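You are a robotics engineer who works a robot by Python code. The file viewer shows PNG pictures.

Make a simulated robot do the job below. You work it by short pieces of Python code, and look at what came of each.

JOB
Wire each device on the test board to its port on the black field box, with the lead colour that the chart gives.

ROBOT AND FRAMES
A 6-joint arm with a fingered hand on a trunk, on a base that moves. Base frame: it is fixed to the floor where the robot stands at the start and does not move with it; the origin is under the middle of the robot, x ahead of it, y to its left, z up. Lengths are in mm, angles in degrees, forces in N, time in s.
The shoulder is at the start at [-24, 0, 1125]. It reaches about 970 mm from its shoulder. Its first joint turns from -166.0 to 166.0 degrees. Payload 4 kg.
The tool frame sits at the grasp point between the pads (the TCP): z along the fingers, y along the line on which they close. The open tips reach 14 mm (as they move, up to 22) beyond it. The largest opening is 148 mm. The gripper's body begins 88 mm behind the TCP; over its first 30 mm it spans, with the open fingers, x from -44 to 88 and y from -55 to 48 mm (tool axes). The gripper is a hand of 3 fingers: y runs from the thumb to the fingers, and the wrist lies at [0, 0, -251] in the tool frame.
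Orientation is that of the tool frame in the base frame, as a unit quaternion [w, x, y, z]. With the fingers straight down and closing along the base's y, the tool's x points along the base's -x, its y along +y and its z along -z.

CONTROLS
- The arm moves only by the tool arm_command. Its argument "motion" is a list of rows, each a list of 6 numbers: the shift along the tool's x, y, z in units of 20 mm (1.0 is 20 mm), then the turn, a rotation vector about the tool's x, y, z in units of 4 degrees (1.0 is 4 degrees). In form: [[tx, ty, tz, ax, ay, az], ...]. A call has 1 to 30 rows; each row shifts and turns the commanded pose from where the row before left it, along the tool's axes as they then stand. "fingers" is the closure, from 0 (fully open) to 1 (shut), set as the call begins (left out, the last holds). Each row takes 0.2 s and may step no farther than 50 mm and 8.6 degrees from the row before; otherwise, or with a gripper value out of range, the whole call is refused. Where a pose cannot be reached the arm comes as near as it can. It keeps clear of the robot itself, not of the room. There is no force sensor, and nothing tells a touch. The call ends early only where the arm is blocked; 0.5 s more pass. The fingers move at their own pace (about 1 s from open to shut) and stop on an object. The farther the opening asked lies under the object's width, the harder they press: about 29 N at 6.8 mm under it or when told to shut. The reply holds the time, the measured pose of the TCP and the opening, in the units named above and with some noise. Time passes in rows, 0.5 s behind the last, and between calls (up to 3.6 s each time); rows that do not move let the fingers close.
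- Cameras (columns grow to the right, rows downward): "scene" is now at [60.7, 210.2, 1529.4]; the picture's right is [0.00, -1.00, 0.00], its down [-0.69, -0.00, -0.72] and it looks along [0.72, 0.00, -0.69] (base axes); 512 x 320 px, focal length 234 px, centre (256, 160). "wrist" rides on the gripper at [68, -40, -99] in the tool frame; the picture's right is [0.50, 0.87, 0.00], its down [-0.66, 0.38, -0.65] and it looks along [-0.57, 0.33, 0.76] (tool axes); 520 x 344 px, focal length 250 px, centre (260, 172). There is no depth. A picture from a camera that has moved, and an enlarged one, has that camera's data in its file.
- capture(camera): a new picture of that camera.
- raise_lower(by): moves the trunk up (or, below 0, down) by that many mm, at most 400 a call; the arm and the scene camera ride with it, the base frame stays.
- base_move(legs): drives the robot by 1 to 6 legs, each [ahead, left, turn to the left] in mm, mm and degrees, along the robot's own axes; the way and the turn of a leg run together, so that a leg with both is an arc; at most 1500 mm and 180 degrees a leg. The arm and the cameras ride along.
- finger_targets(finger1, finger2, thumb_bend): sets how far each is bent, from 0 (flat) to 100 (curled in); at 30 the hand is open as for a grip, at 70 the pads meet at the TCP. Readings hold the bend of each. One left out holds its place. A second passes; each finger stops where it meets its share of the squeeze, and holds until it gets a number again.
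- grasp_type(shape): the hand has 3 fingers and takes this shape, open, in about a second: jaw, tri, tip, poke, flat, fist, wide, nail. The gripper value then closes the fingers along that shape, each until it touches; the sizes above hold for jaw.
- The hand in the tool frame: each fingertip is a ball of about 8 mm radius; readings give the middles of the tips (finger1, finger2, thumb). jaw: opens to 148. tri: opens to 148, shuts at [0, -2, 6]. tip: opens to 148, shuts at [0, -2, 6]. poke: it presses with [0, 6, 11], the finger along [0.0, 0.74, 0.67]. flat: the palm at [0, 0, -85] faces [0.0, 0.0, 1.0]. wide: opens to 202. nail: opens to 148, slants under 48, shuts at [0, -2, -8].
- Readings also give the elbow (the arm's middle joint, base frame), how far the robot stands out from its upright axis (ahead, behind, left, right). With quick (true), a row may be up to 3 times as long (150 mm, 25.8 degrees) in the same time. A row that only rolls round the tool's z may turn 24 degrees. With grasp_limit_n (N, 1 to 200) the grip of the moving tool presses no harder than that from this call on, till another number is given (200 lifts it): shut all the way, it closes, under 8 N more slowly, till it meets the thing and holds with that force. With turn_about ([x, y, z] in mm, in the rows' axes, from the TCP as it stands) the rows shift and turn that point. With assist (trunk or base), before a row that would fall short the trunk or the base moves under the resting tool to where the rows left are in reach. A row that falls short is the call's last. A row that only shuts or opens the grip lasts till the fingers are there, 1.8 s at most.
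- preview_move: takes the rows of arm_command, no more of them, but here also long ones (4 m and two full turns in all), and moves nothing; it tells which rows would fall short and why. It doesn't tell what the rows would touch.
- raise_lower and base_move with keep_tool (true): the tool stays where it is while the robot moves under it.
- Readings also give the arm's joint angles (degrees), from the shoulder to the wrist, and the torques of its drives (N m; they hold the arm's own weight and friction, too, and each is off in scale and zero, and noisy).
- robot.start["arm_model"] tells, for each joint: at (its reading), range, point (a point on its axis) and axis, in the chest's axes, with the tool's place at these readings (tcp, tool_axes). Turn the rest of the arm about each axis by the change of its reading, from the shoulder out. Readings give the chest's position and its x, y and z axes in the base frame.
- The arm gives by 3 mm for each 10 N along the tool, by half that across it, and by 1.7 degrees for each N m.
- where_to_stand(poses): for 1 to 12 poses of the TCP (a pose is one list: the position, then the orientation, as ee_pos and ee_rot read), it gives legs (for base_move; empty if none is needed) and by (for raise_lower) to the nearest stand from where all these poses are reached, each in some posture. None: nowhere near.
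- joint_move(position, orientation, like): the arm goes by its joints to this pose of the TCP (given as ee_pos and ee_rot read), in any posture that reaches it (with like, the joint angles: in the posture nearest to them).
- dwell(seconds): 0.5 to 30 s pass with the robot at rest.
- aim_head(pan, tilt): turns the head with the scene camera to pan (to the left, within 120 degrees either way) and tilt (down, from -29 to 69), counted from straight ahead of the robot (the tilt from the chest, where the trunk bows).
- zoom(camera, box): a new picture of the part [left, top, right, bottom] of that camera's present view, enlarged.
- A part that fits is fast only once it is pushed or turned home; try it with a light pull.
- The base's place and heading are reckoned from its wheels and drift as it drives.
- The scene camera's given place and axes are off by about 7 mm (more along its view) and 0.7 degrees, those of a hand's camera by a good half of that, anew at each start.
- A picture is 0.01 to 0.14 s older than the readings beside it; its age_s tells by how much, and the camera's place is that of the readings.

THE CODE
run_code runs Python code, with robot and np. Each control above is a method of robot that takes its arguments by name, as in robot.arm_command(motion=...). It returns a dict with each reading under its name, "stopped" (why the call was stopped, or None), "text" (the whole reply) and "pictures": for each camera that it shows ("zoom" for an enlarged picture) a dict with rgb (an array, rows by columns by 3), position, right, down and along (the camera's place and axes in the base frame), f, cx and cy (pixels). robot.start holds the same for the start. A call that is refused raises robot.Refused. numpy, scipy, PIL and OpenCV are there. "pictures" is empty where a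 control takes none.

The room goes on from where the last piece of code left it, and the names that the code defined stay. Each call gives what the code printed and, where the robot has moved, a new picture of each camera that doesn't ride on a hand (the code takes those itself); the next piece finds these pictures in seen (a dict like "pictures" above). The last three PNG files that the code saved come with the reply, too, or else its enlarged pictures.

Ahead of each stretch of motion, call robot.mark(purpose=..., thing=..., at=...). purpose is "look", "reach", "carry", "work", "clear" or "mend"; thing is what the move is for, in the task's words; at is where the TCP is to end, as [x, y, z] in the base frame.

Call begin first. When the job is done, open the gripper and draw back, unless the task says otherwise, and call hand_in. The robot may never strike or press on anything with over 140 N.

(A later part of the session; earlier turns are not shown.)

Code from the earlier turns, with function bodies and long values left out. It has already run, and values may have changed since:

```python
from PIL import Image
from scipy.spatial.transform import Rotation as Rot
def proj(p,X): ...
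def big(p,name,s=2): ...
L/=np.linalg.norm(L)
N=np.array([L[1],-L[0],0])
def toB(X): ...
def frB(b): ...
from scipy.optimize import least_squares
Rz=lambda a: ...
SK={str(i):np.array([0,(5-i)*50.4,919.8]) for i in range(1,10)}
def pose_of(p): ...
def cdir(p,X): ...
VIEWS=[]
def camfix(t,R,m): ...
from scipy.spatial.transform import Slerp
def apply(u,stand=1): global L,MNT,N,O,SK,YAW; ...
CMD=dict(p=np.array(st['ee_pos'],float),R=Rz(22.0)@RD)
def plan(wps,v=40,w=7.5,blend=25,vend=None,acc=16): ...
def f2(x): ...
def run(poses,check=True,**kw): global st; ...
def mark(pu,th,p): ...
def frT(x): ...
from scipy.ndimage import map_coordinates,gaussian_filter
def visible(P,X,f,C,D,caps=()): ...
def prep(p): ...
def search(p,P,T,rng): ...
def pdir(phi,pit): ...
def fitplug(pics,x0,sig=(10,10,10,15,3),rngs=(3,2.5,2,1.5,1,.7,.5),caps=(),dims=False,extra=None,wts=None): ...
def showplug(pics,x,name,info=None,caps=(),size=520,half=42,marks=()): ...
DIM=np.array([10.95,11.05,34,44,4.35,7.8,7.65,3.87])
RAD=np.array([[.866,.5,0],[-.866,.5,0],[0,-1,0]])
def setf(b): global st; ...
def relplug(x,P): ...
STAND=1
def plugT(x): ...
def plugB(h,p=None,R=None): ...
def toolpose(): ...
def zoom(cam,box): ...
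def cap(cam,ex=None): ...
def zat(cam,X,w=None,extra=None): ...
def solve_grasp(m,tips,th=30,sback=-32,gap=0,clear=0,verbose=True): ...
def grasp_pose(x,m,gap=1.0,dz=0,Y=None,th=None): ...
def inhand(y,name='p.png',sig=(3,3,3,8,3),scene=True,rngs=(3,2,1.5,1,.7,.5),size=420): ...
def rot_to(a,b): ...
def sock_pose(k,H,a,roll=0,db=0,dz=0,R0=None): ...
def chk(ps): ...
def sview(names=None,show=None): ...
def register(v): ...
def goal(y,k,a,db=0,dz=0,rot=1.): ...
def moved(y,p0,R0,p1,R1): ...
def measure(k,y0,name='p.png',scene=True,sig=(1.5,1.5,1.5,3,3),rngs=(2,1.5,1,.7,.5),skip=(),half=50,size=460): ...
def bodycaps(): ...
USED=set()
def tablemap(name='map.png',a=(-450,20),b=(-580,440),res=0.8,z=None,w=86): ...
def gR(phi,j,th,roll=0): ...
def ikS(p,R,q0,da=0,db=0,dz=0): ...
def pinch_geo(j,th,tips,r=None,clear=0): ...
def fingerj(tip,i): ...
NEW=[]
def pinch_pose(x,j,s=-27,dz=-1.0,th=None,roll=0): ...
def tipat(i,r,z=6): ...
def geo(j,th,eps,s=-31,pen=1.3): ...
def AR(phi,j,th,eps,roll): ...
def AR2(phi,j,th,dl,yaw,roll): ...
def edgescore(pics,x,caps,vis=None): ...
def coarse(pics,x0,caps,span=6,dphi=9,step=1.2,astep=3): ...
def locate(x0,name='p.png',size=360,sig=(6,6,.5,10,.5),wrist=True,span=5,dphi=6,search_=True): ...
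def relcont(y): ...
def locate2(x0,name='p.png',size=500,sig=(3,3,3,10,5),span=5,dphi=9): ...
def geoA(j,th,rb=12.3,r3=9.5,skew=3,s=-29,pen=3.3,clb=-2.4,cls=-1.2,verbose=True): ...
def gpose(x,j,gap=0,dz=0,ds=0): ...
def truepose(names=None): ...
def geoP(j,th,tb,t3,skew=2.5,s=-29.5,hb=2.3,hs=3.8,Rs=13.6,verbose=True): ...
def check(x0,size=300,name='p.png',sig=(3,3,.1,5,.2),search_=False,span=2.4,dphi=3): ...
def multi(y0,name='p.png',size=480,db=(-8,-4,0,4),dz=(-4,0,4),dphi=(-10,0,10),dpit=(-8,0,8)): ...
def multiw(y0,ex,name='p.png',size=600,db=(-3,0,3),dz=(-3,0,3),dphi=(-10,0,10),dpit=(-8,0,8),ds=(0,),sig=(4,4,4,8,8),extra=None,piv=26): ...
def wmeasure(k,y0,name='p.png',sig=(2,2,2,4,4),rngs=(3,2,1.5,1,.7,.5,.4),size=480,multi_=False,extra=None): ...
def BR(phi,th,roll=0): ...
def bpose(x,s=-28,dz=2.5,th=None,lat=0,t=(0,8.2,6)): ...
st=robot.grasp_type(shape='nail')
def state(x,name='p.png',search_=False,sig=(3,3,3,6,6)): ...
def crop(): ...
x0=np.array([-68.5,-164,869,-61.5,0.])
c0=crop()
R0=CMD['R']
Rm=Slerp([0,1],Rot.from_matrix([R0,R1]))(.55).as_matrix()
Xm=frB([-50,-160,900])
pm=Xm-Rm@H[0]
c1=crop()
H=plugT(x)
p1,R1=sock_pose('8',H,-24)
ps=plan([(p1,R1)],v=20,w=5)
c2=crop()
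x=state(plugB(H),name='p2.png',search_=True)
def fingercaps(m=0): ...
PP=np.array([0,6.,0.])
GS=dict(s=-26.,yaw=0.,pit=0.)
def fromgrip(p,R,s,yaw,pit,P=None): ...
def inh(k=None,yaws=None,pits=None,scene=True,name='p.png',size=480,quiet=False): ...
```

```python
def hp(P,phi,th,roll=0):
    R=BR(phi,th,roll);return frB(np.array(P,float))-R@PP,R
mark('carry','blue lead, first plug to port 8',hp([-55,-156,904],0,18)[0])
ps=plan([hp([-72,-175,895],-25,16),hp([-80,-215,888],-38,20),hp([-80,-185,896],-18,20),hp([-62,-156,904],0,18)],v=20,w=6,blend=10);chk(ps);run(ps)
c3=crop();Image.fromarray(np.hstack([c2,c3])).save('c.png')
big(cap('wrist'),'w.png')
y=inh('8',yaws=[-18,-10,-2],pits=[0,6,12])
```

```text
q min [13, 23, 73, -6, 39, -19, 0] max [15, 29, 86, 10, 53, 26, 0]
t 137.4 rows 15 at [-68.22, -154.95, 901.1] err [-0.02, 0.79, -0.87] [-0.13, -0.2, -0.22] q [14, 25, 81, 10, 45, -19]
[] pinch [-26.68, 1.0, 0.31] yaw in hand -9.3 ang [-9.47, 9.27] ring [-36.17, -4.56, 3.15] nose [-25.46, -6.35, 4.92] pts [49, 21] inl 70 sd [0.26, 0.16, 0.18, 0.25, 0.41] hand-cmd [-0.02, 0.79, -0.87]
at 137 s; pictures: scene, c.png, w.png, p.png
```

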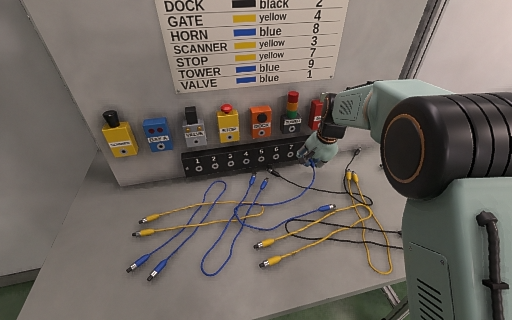

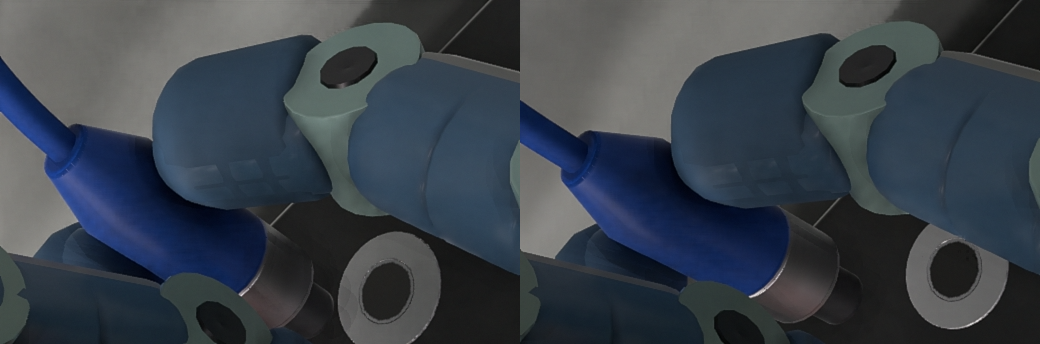

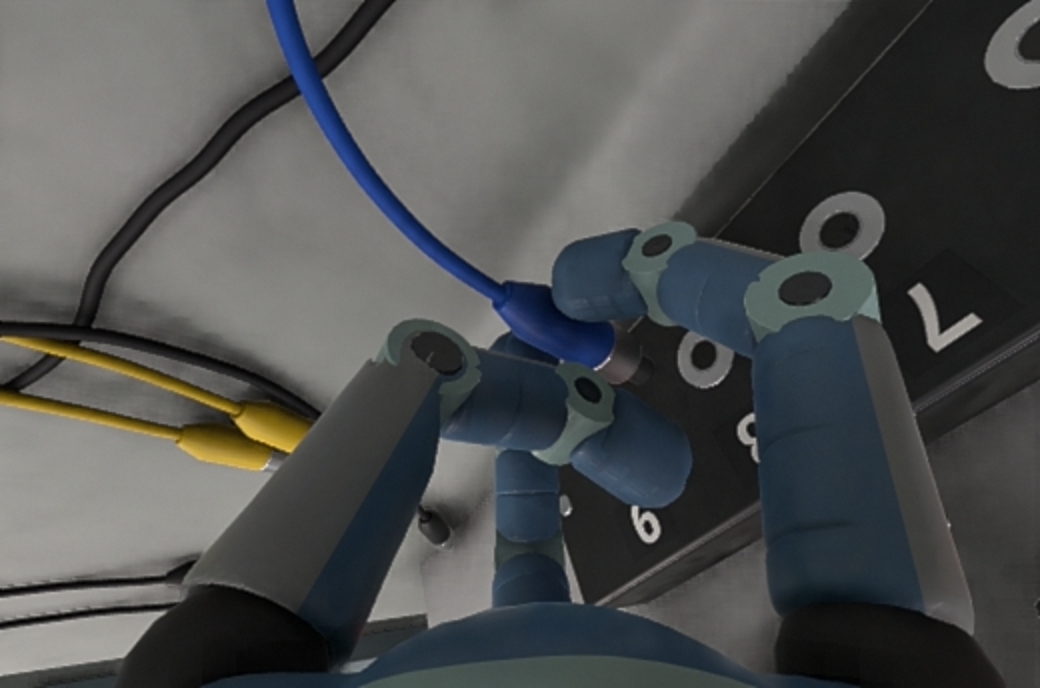

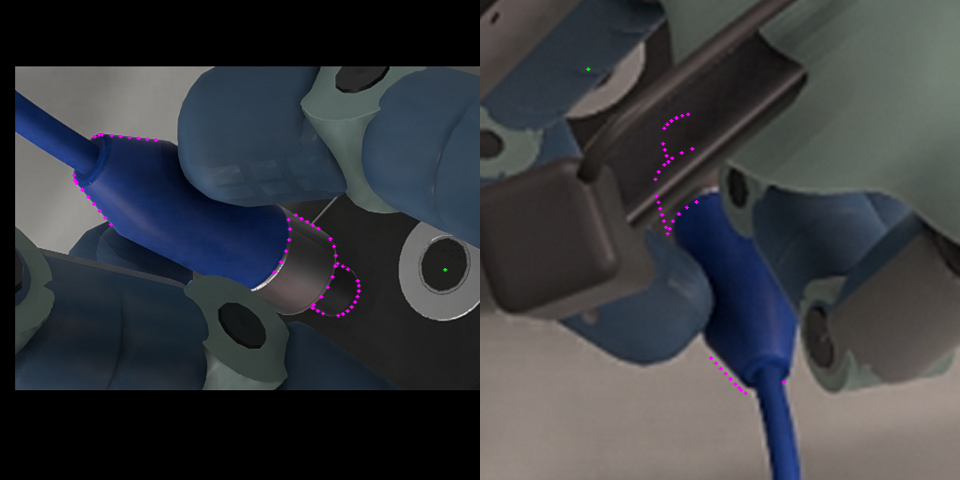

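```python
def bodycaps():
    return [(frT([0,0,-125]),frT([0,0,-260]),46),(frT([0,0,-108]),frT([0,0,-125]),40),(frT([35,-20,-128]),frT([74,-43,-116]),15),(frT([76,-45,-106]),frT([78,-46,-110]),22)]
y1=inh('8',yaws=[-12,-6,0],pits=[4,8,12],scene=False,name='p1.png')
y=inh('8',yaws=[-12,-6,0],pits=[4,8,12])
big(zat('wrist',frB(SK['8']),87),'w.png')
```

```text
[] pinch [-26.46, 0.82, 0.09] yaw in hand -9.4 ang [-9.58, 9.24] ring [-36.41, -4.39, 3.32] nose [-25.7, -6.2, 5.09] pts [49] inl 57 sd [0.35, 0.19, 0.2, 0.39, 0.65] hand-cmd [-0.02, 0.79, -0.87]
[] pinch [-26.66, 0.99, 0.29] yaw in hand -9.3 ang [-9.48, 9.27] ring [-36.19, -4.55, 3.17] nose [-25.48, -6.33, 4.94] pts [49, 20] inl 69 sd [0.26, 0.16, 0.18, 0.25, 0.4] hand-cmd [-0.02, 0.79, -0.87]
at 137 s; pictures: p1.png, p.png, w.png
```

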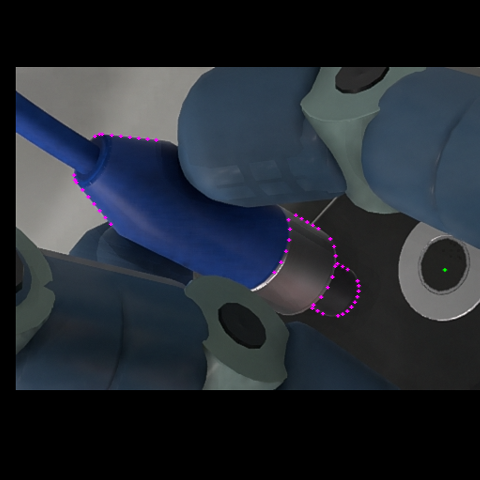

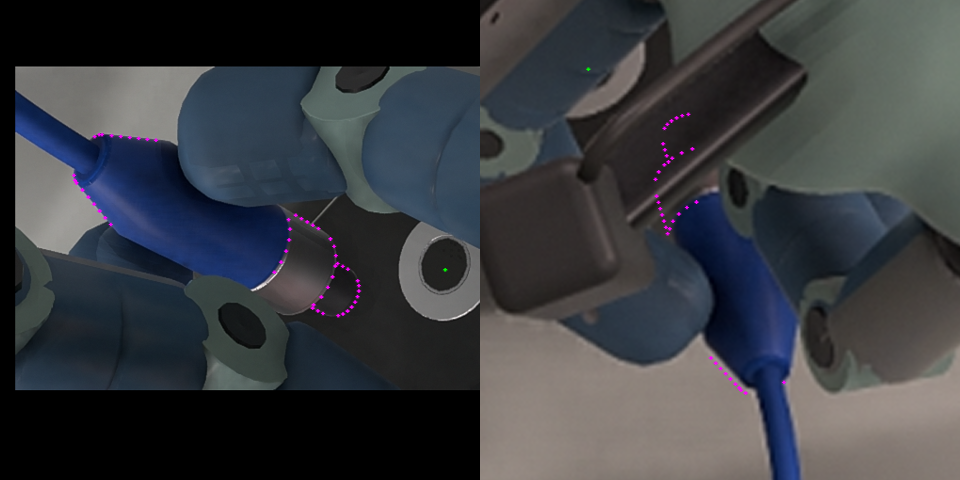

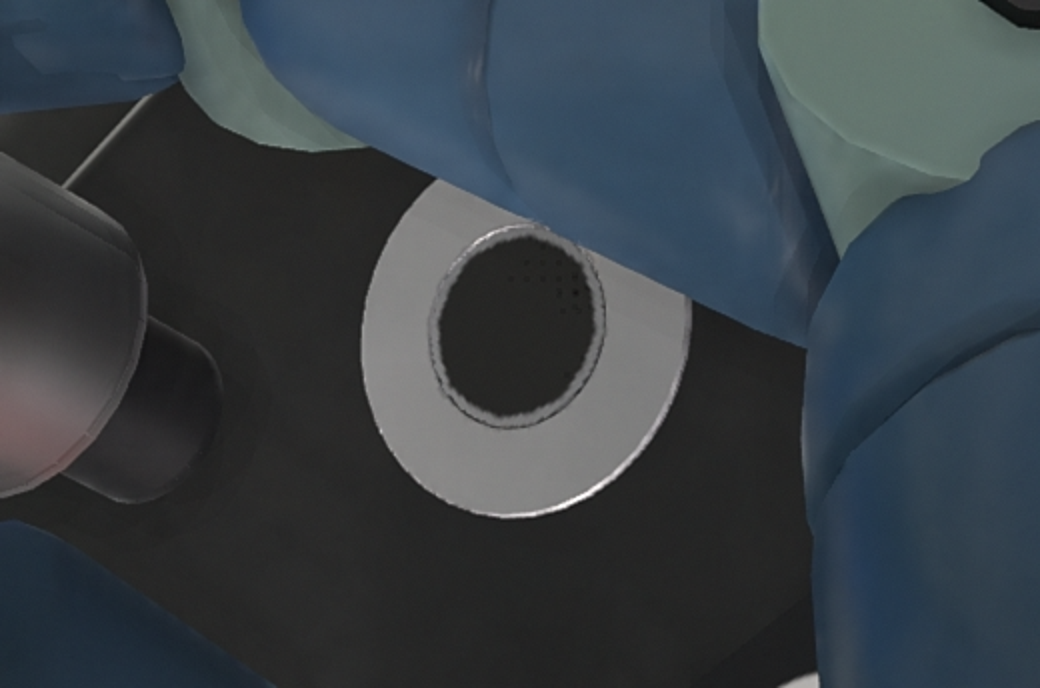

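```python
def sockfit(k,p,caps=(),y=None,full=False):
    X0=frB(SK[k]);an=np.radians(np.arange(0,360,10));U=np.outer(np.cos(an),L)+np.outer(np.sin(an),[0,0,1]);T=np.vstack([-np.outer(np.sin(an),L)+np.outer(np.cos(an),[0,0,1])]*2)
    def pts(d): c=X0+d[0]*L+[0,0,d[1]];return np.vstack([c+RO*U,c+RI*U])
    d=np.zeros(2);im=prep(p).mean(2);g=lambda Z:map_coordinates(im,[Z[:,1]-.5,Z[:,0]-.5],order=1,mode='nearest');UU=np.vstack([-U,U])
    vis=visible(pts(d),frB(y[:3]) if y is not None else np.zeros(3),pdir(*y[3:5]) if y is not None else N,p['position'],DIM+[.5,0,0,0,.8,.8,.8,.8],caps)
    for rng in (2.2,1.5,.8,.4):
        P=pts(d);e,n,sc,ok,w=search(p,P,T,rng);off=e-proj(p,P);ok&=vis&(g(proj(p,P+.9*UU)+off)>g(proj(p,P-.9*UU)+off)+8)
        if ok.sum()<10: return None,0
        s=least_squares(lambda z:np.r_[(((proj(p,pts(z))-e)*n).sum(1)/sc*w)[ok]/max(.08,rng/5),z/3],d,loss='cauchy');d=s.x
    inl=int((np.abs(s.fun[:-2])<2).sum())
    if full: r=((e-proj(p,pts(d)))*n).sum(1)/sc*np.sign(((proj(p,pts(d)-UU)-proj(p,pts(d)))*n).sum(1));print('radial',r[:36][ok[:36]].mean(),-r[36:][ok[36:]].mean())
    return X0+d[0]*L+[0,0,d[1]],inl
RO,RI=10.25,4.8
def truepose(names=None,y=None):
    p,R=toolpose();W=cap('wrist');cp=fingercaps(.5);ob={};raw=None;ii=[]
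    for k in (names or [q for q in SK if q not in USED]):
        X=frB(SK[k]);d=X-W['position'];dist=np.linalg.norm(d)
        if d@W['along']<30 or d@N/dist<.3 or dist>330: continue
        u,v=proj(W,X)
        if not(8<u<512 and 8<v<296): continue
        q=zat('wrist',X,min(max(87,60*250/(d@W['along'])*1.2),260));Xf,n=sockfit(k,q,cp,y)
        if n>=22: ob[k]=cdir(q,Xf);raw=q['raw'];ii.append('%s:%d'%(k,n))
    if not ob: return p,R,None,[]
    t,Rr=pose_of(raw);v=dict(cam='wrist',stand=STAND,t=t,R=Rr,ob=ob);NEW.append(v);ex,res=register(v);t0,R0=camfix(t,Rr,MNT['wrist']);t1,R1=camfix(t,Rr,MNT['wrist']+ex);Q=R1@R0.T
    return t1+Q@(p-t0),Q@R,ex,ii+[round(float(res),2)]
q=zat('wrist',frB(SK['8']),87);print(sockfit('8',q,fingercaps(.5),full=True))
def inh(k=None,yaws=None,pits=None,scene=False,name='p.png',size=480,y0=None,extra2=None):
    names=[q for q in SK if q not in USED];p,R=toolpose();p,R,ex,ks=truepose(names,fromgrip(p,R,GS['s'],GS['yaw'],GS['pit']));exs=None
    if scene:
        n=len(VIEWS)
        if sview([q for q in names if q!=k]): exs,_=register(VIEWS[-1])
        NEW.extend(VIEWS[n:]);del VIEWS[n:]
    Xc=p+R@(PP+[0,14,3]);pics=[zat('wrist',Xc,140,ex)]+([zat('scene',Xc,64,exs)] if scene else []);cp=fingercaps(-.5)+bodycaps()
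    P=p+R@PP;extra=lambda y:np.r_[(relplug(y,P)-[GS['s'],.5,.3])/[2.5,.8,1.],extra2(y) if extra2 else []]
    C=[]
    for yw in (yaws if yaws is not None else GS['yaw']+np.array([-6,0,6])):
        for pt in (pits if pits is not None else GS['pit']+np.array([-6,0,6])):
            y,inf=fitplug(pics,fromgrip(p,R,GS['s'],yw,pt),sig=(6,6,6,12,12),caps=cp,rngs=(2.5,1.5,1),extra=extra);C.append((edgescore(pics,y,cp)[0]-8*(extra(y)**2).sum(),y))
    C.sort(key=lambda c:-c[0]);y,inf=fitplug(pics,C[0][1],sig=(6,6,6,12,12),caps=cp,rngs=(1,.7,.5,.4),extra=extra)
    showplug(pics,y,name,caps=cp,size=size,half=40,marks=[frB(SK[k])] if k else ())
    q=relplug(y,P);GS.update(s=q[0],yaw=y[3]-fromgrip(p,R,0,0,0)[3],pit=y[4],p=p,R=R,y=y)
    print(ks,'pinch',f2(q),'yaw in hand %.1f'%GS['yaw'],'ang',f2(y[3:]),*(('ring',f2(y[:3]-SK[k]),'nose',f2(toB(frB(y[:3])+11*pdir(*y[3:5]))-SK[k])) if k else (f2(y[:3]),)),'pts',[int(m[3].sum()) for m in inf['M']],'inl',inf['inl'],'hand-cmd',f2(toB(p)-toB(CMD['p'])))
    return y
y=inh('8')
def nose_to(k,y,a,R1=None,db=0,dz=0):
    """commanded pose that puts the nose tip at a before the socket, with the hand turned to R1"""
    R1=CMD['R'] if R1 is None else R1;Q=R1@CMD['R'].T;X=frB(y[:3])+11*pdir(*y[3:5]);return frB(SK[k]+[a,db,dz])+Q@(CMD['p']-X),R1
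mark('work','blue lead, first plug into port 8',hp([-27,-156,904],2,17)[0])
run(plan([nose_to('8',y,-3.5,BR(2,17))],v=10))
y=inh('8',scene=True)
```

```text
radial 0.11238128770236186 0.13330700330563638
(array([737. , 235.1, 903. ]), 38)
['7:32', '8:40', 0.06] pinch [-26.54, 0.89, 0.21] yaw in hand -9.3 ang [-9.53, 9.36] ring [-34.79, -5.29, 3.37] nose [-24.08, -7.08, 5.16] pts [51] inl 59 hand-cmd [1.51, -0.05, -0.76]
t 138.4 rows 3 at [-47.24, -149.17, 897.1] err [0.76, 0.5, -0.63] [0.04, -0.19, -0.43] q [13, 29, 74, 9, 49, -19]
['6:41', '8:31', 0.04] pinch [-26.57, 0.95, 0.29] yaw in hand -9.0 ang [-7.49, 7.23] ring [-16.12, 1.53, -1.12] nose [-5.3, 0.11, 0.27] pts [47, 25] inl 80 hand-cmd [-0.44, 0.2, 0.3]
at 138 s; pictures: scene, p.png
```

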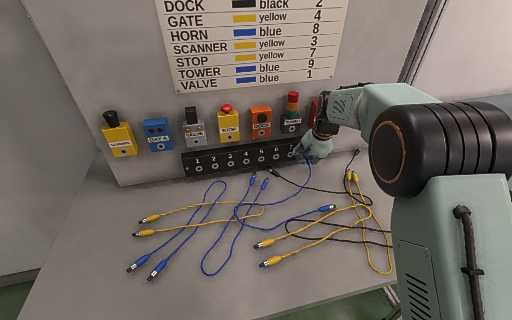

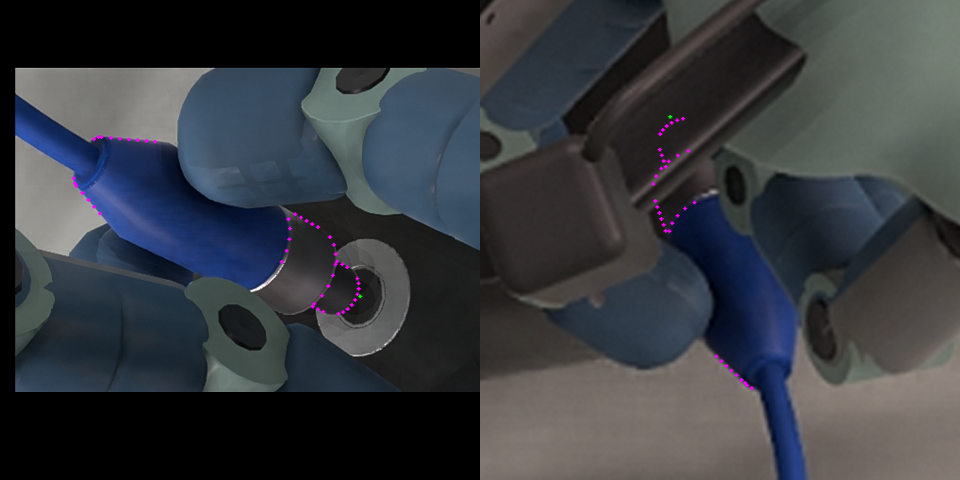

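```python
RO,RI=10.35,4.7
pe,_=nose_to('8',y,4.0)
pe=pe-0.4*L+[0,0,-.3]
run(plan([(pe,CMD['R'])],v=4));print(st['joint torques'],st['fingertips'])
y=inh('8',yaws=[-9],pits=[7])
```

```text
t 139.3 rows 3 at [-37.79, -150.6, 895.7] err [0.52, 0.05, -0.74] [0.1, -0.16, -0.44] q [13, 31, 72, 9, 50, -19]
[0.65, -22.85, -0.96, -8.96, 0.12, -0.78, 0.09] [[12.9, 6.2, -2.6], [-13.7, 4.8, -2.4], [-0.2, 27.3, -39.1]]
['7:27', '8:26', 0.07] pinch [-23.86, 0.87, 0.28] yaw in hand -9.0 ang [-7.49, 8.8] ring [-8.98, 0.69, -1.65] nose [1.79, -0.72, 0.03] pts [46] inl 52 hand-cmd [0.14, -0.56, 0.02]
at 139 s; pictures: scene, p.png
```

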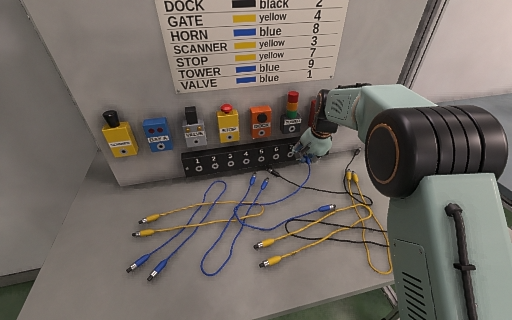

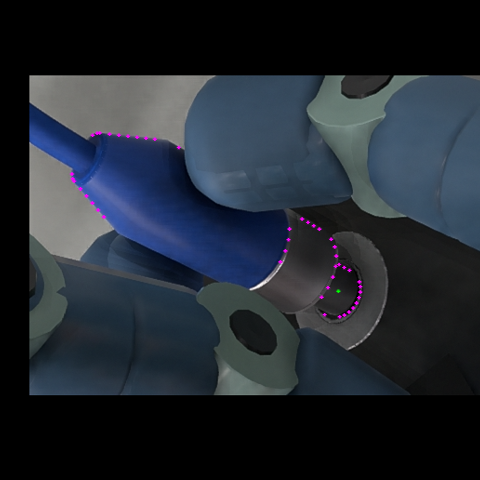

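```python
big(zat('wrist',frB(SK['8'])-4*N,60),'w.png')
c4=crop();Image.fromarray(np.hstack([c3,c4])).save('c.png')
big(zat('scene',frB(SK['8'])-20*N,60),'s.png')
```

```text
at 139 s; pictures: w.png, c.png, s.png
```

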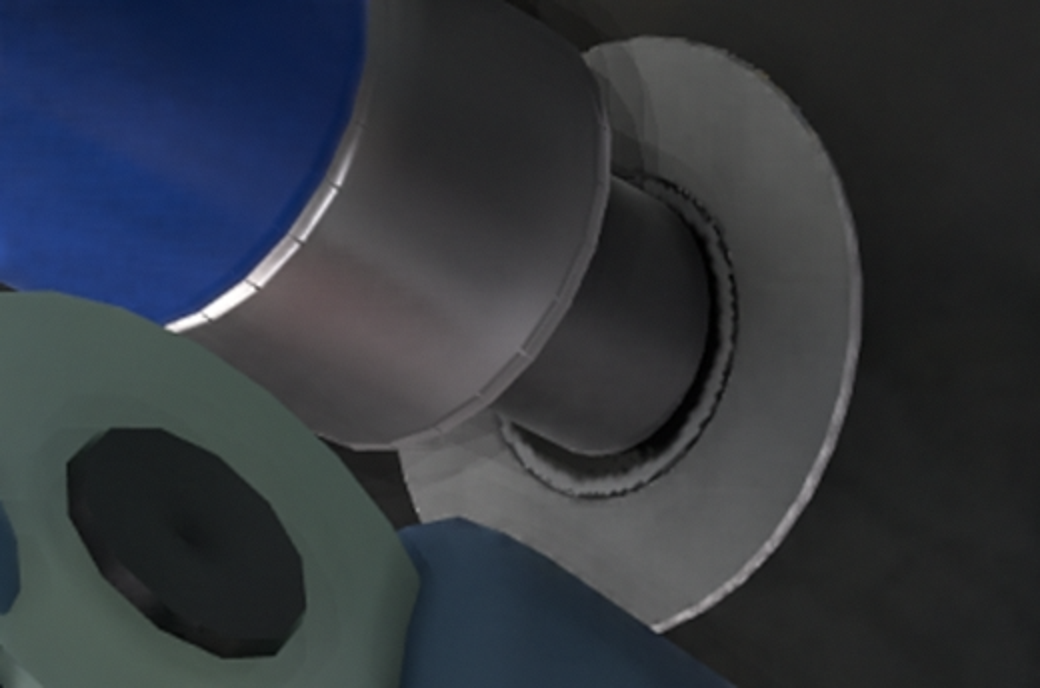

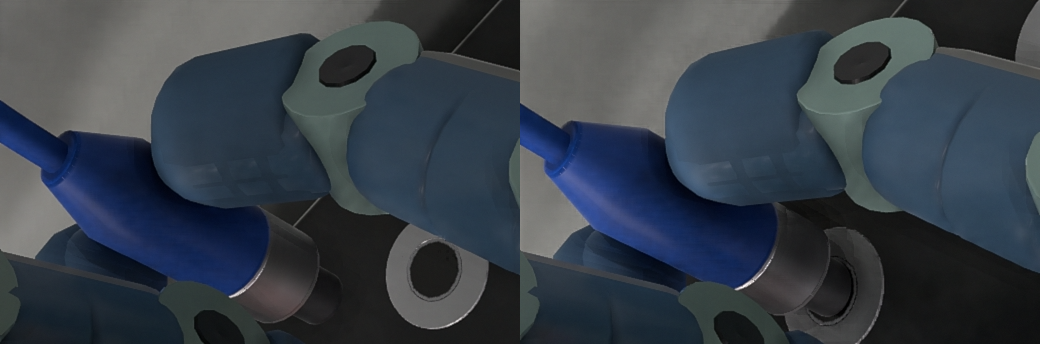

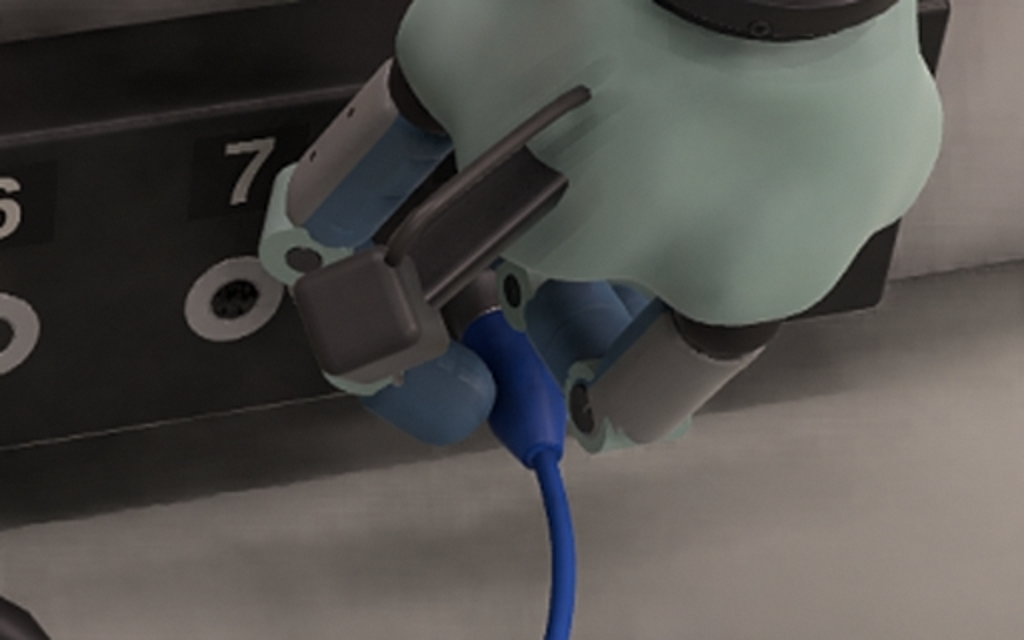

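```python
p0=CMD['p'];R0=CMD['R'];d=-4.8*L+[0,0,5.2]+0.3*N
run([(p0+d*u,R0) for u in (.2,.5,.8,1)]);print(st['joint torques'],st['fingertips'])
y=inh('8',yaws=[-9,-4,0],pits=[0,4,8])
big(zat('wrist',frB(SK['8'])-4*N,60),'w.png')
```

```text
t 140.6 rows 4 at [-37.23, -155.9, 902.0] err [0.84, -0.15, 0.28] [0.08, -0.14, -0.46] q [14, 31, 71, 9, 51, -19]
[1.66, -21.93, -0.84, -9.04, 0.0, -0.56, 0.07] [[12.9, 6.2, -2.6], [-14.7, 5.7, -2.1], [-0.2, 27.3, -39.1]]
['7:43', '8:24', 0.05] pinch [-24.33, 1.58, 2.95] yaw in hand 5.9 ang [7.37, 9.54] ring [-7.53, 1.63, 2.27] nose [3.23, 3.02, 4.09] pts [39] inl 43 hand-cmd [0.12, -0.34, 0.99]
at 141 s; pictures: scene, p.png, w.png
```

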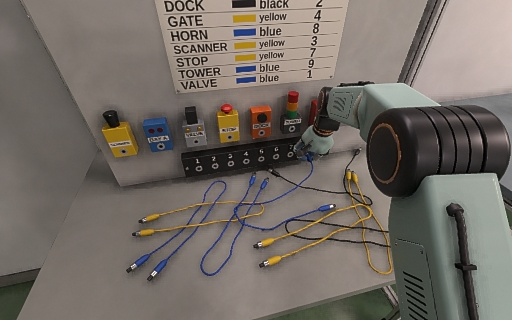

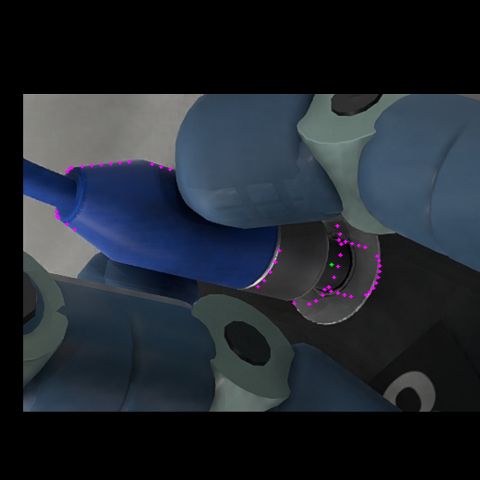

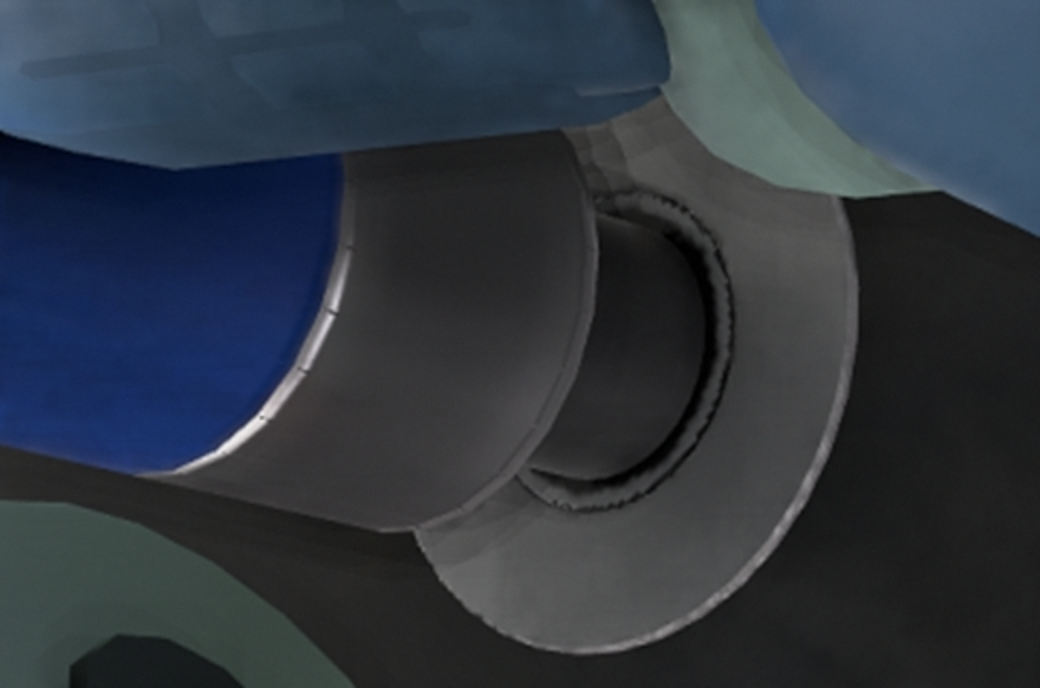

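```python
_visible=visible
def visible(P,X,f,C,D,caps=()):
    ok=_visible(P,X,f,C,D,caps)
    if HIDE[0]: ok&=(toB(P)[:,0]<-.6)
    return ok
HIDE=[False]
def inhole(k,depths=(2,5,8,11),name='p.png',size=480,scene=False):
    names=[q for q in SK if q not in USED];p,R=toolpose();y=np.r_[toB(p+R@PP)[0]-GS['s'],SK[k][1:],0,0];p,R,ex,ks=truepose(names,y);exs=None
    if scene:
        n=len(VIEWS)
        if sview([q for q in names if q!=k]): exs,_=register(VIEWS[-1])
        del VIEWS[n:]
    Xc=p+R@(PP+[0,14,3]);pics=[zat('wrist',Xc,140,ex)]+([zat('scene',Xc,64,exs)] if scene else []);cp=fingercaps(-.5)+bodycaps();P=p+R@PP
    def extra(y):
        f=pdir(*y[3:5])@Rz(YAW);c=y[:3]-f*y[0]/f[0]-SK[k];return np.r_[(relplug(y,P)-[GS['s'],.8,.3])/[6,1.2,1.5],c[1:]/.25]
    d=frB(SK[k])-P;f=d@Rz(YAW);ph=np.degrees(np.arctan2(f[1],f[0]));pt=np.degrees(np.arcsin(f[2]/np.linalg.norm(f)));C=[];HIDE[0]=True
    try:
        for dp in depths:
            y,inf=fitplug(pics,np.r_[toB(frB(SK[k])-(11-dp)*pdir(ph,pt)),ph,pt],sig=(6,6,6,12,12),caps=cp,rngs=(2,1.5,1),extra=extra);C.append((edgescore(pics,y,cp)[0]-8*(extra(y)**2).sum(),y))
        C.sort(key=lambda c:-c[0]);y,inf=fitplug(pics,C[0][1],sig=(6,6,6,12,12),caps=cp,rngs=(1,.7,.5,.4),extra=extra);showplug(pics,y,name,caps=cp,size=size,half=40)
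    finally: HIDE[0]=False
    q=relplug(y,P);GS.update(s=q[0],yaw=y[3]-fromgrip(p,R,0,0,0)[3],pit=y[4],p=p,R=R,y=y)
    print(ks,'pinch',f2(q),'ang',f2(y[3:]),'ring',f2(y[:3]-SK[k]),'pts',[int(m[3].sum()) for m in inf['M']],'inl',inf['inl'],'hand-cmd',f2(toB(p)-toB(CMD['p'])),'tq',[st['joint torques'][i] for i in (0,1,3,4,5)])
    return y
y=inhole('8')
```

```text
['7:43', '8:29', 0.07] pinch [-23.33, 0.67, 1.76] ang [1.24, 0.99] ring [-8.48, -0.12, -0.38] pts [32] inl 42 hand-cmd [0.29, -0.35, 0.82] tq [1.66, -21.93, -9.04, 0.0, -0.56]
at 141 s; pictures: p.png
```

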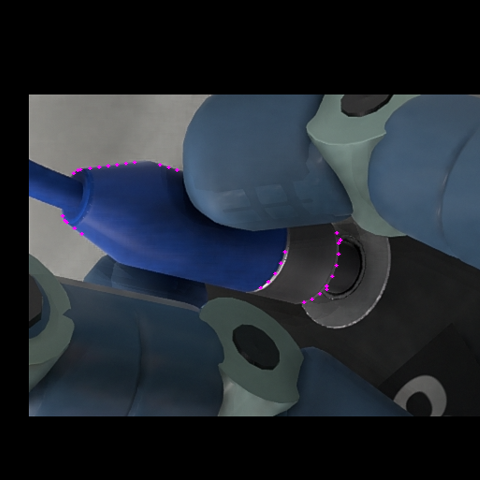

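```python
p0=CMD['p'];R0=CMD['R'];d=4*N+0.3*L
run([(p0+d*u,R0) for u in (.4,1)]);print(st['joint torques'],st['fingertips'])
y=inhole('8')
c5=crop();Image.fromarray(np.hstack([c4,c5])).save('c.png')
```

```text
t 141.9 rows 2 at [-34.22, -155.38, 902.4] err [0.53, -0.04, 0.79] [0.14, -0.19, -0.4] q [14, 31, 69, 9, 52, -19]
[1.27, -21.87, -0.94, -8.55, 0.02, -0.33, 0.08] [[12.2, 4.9, -2.0], [-13.5, 5.4, -0.6], [0.1, 27.8, -39.4]]
['7:40', 0.0] pinch [-20.71, -1.31, 2.7] ang [-4.03, 3.38] ring [-6.6, 0.3, -0.32] pts [19] inl 27 hand-cmd [0.66, -0.25, 1.0] tq [1.27, -21.87, -8.55, 0.02, -0.33]
at 143 s; pictures: scene, p.png, c.png
```

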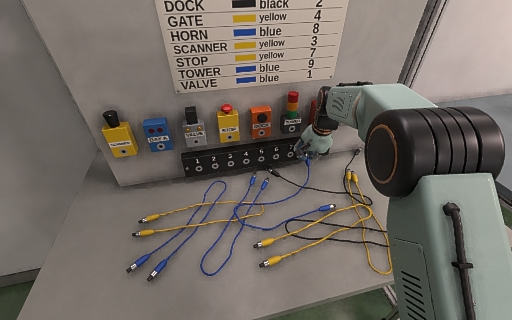

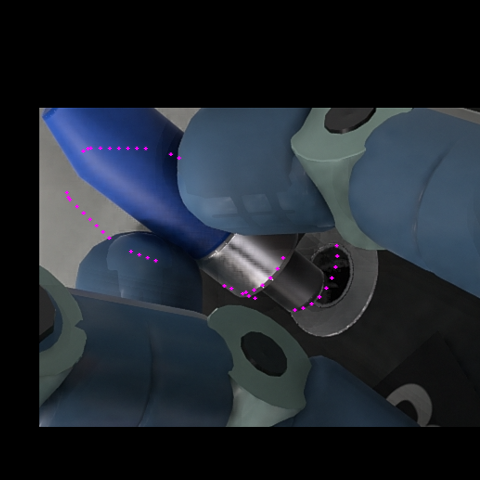

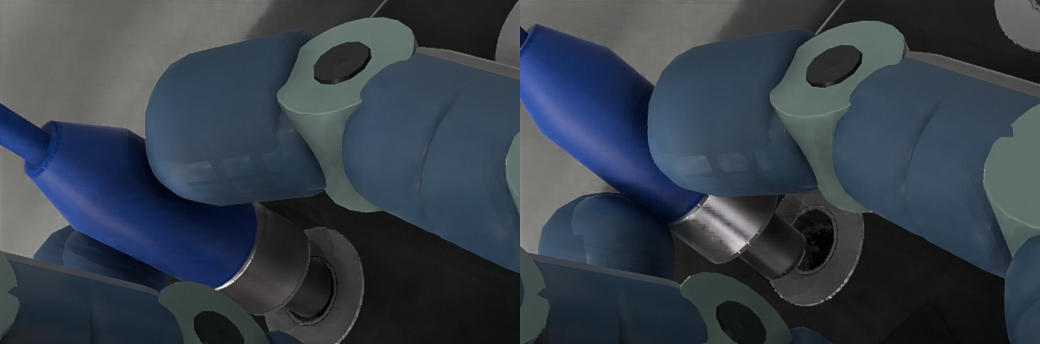

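```python
big(cap('wrist'),'w.png');big(zat('scene',frB(SK['8'])-20*N,60),'s.png');big(zat('wrist',frB(SK['8'])-14*N,120),'w2.png')
print(st['bend'],st['fingertips'],st['t'])
```

```text
[70.0, 70.0, 100.0] [[12.2, 4.9, -2.0], [-13.5, 5.4, -0.6], [0.1, 27.8, -39.4]] 141.9
at 143 s; pictures: w.png, s.png, w2.png
```

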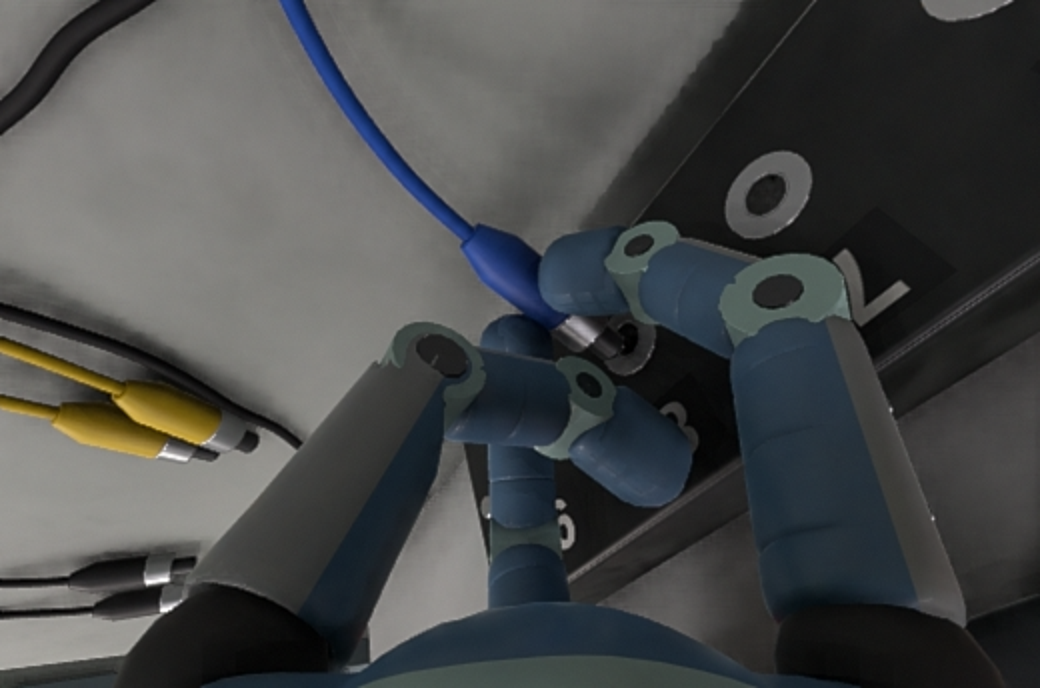

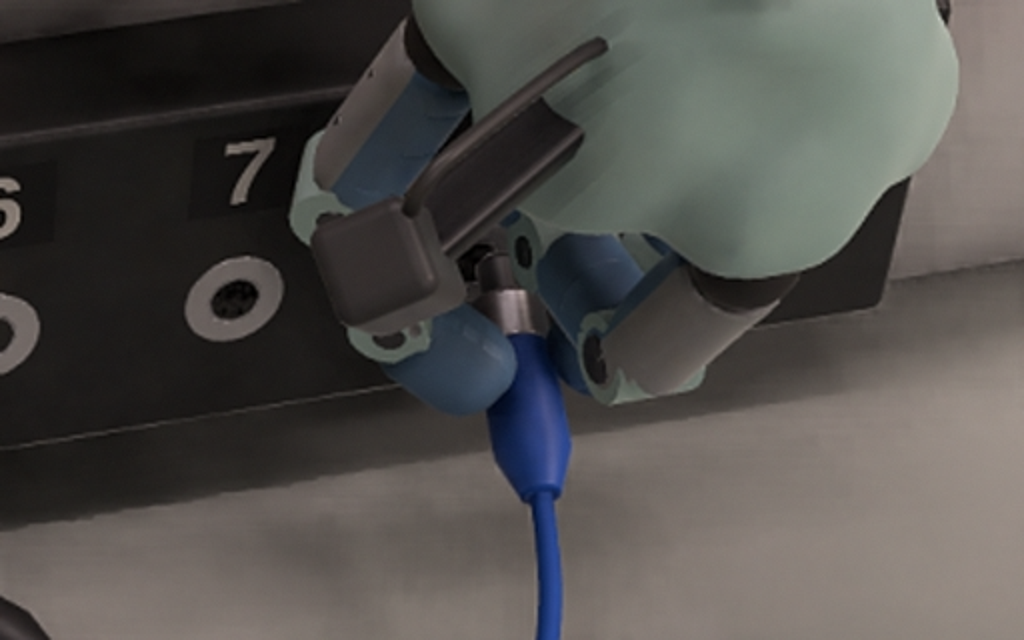

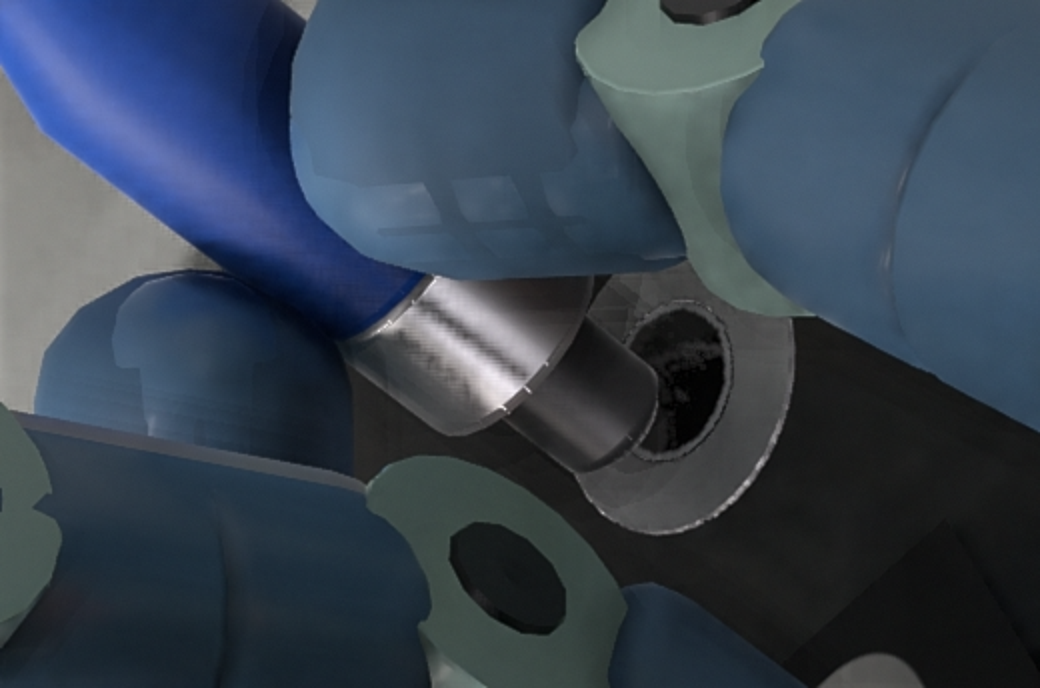

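```python
p,R,ex,ks=truepose(['6','7'])
n=len(VIEWS);sview([q for q in SK if q!='8']);exs,_=register(VIEWS[-1]);del VIEWS[n:]
Xc=p+R@(PP+[0,5,8]);pics=[zat('wrist',Xc,150,ex),zat('scene',Xc,64,exs)];cp=fingercaps(-1.5)+bodycaps()
C=[]
for yw in (-20,-10,0):
  for pt in (10,20,30):
    for dz in (-8,-4):
      for da in (-19,-15):
        y,inf=fitplug(pics,np.r_[SK['8']+[da,0,dz],yw,pt],sig=(6,6,6,12,12),caps=cp,rngs=(3,2,1));C.append((edgescore(pics,y,cp)[0],y))
C.sort(key=lambda c:-c[0]);y,inf=fitplug(pics,C[0][1],sig=(6,6,6,12,12),caps=cp,rngs=(1,.7,.5));showplug(pics,y,'p.png',caps=cp,size=520,half=40)
print(y-np.r_[SK['8'],0,0],inf['inl'],inf['n'])
st=robot.dwell(seconds=.5);print(st['fingertips'],st['bend'])
print(relplug(y,p+np.array(st['fingertips'])@R.T))
```

```text
[-10.6  -3.2  -4.  -10.5  21. ] 124 128
[[11.4, 3.9, -0.3], [-13.4, 1.9, 0.9], [0.1, 28.2, -38.7]] [70.0, 70.0, 100.0]
[[-18.5  11.2  12.3]
 [-15.7 -13.4   9.3]
 [ 10.3   2.5  48.2]]
at 143 s; pictures: scene, p.png
```

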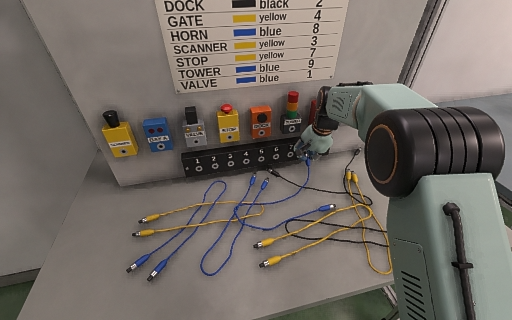

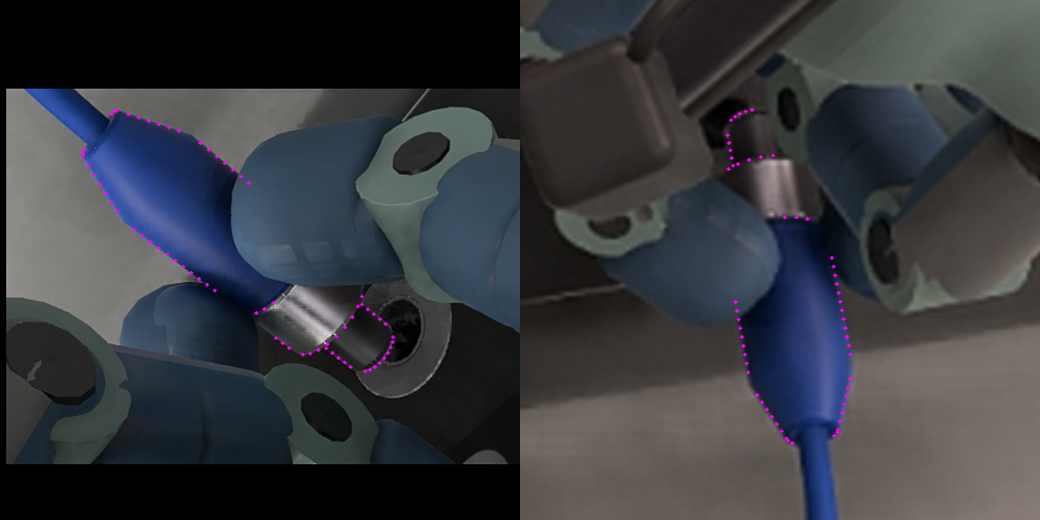

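```python
mark('mend','blue lead, slipped plug',hp([-66,-160,878],-10,8)[0])
ps=plan([(CMD['p']-14*N+[0,0,-3],CMD['R']),hp([-66,-160,878],-10,8)],v=10,w=3,blend=8);run(ps)
print(st['bend'],st['fingertips'])
big(cap('wrist'),'w.png');big(zat('scene',CMD['p'],60),'s.png')
```

```text
t 145.1 rows 7 at [-71.5, -158.8, 875.9] err [0.15, -0.23, -0.55] [-0.01, 0.26, -0.25] q [13, 32, 70, 3, 58, -4]
[70.0, 70.0, 100.0] [[11.4, 3.9, -0.3], [-13.4, 1.9, 0.9], [0.1, 28.2, -38.7]]
at 145 s; pictures: scene, w.png, s.png
```

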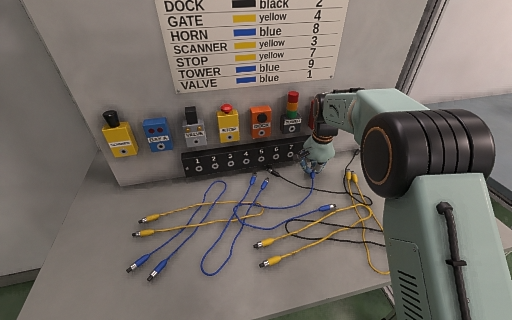

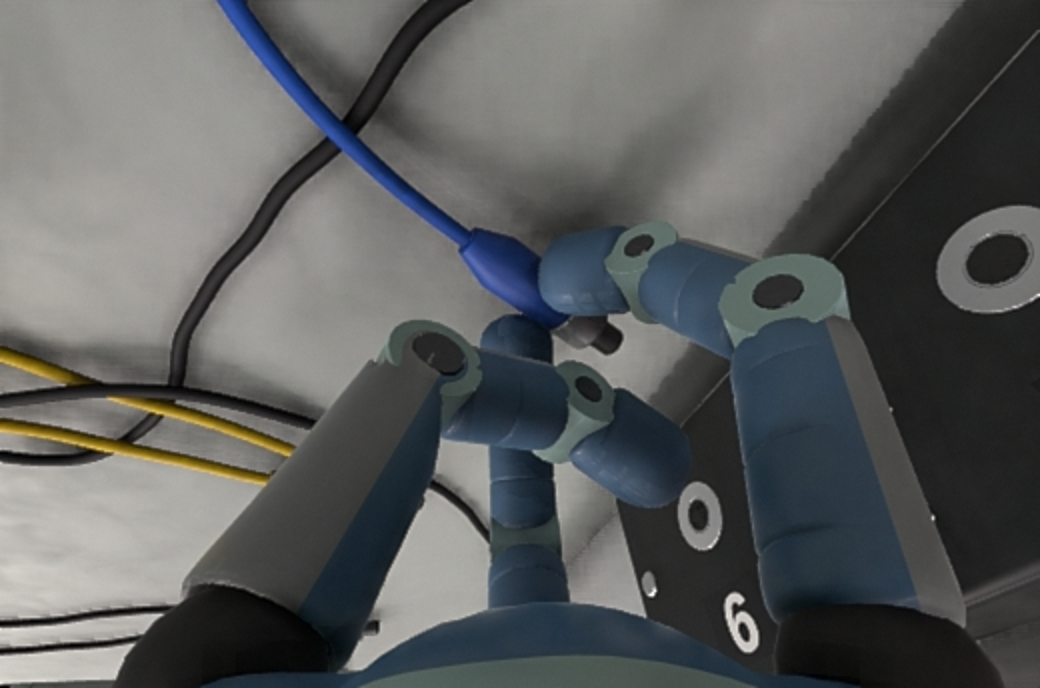

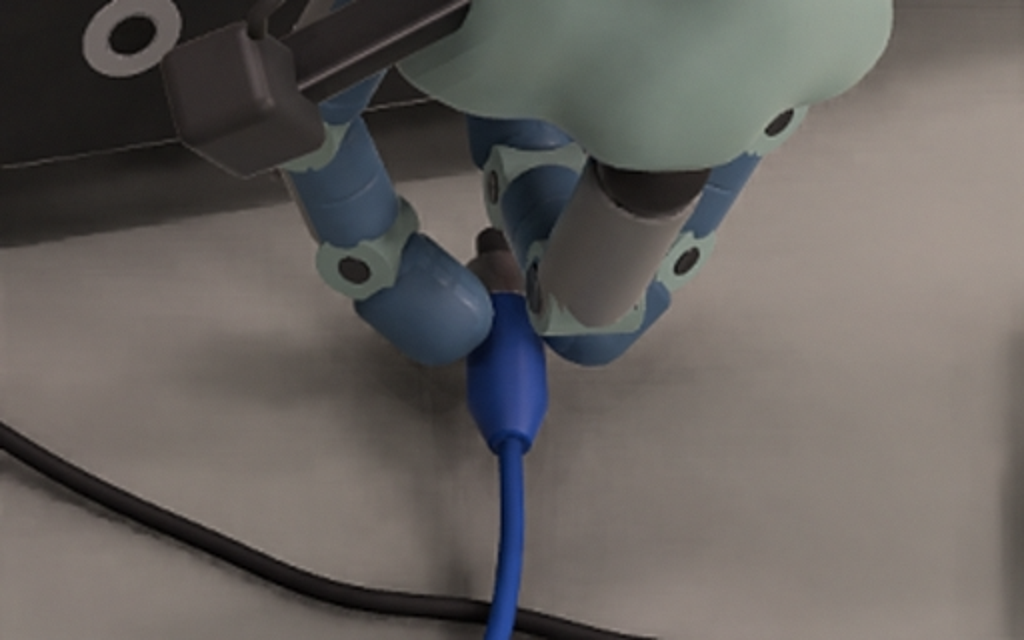

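```python
c0=crop()
setf([100,100,None])
c1=crop();Image.fromarray(np.hstack([c0,c1])).save('c.png')
big(cap('wrist'),'w.png');big(zat('scene',CMD['p'],60),'s.png');print(st['joint torques'])
```

```text
bend [71.0, 72.0, 100.0] tips [[11.3, 3.4, 1.6], [-11.5, -3.0, -1.1], [-0.5, 28.4, -39.5]] 
[0.92, -22.46, -1.06, -7.97, -0.01, -0.09, 0.08]
at 146 s; pictures: scene, c.png, w.png, s.png
```

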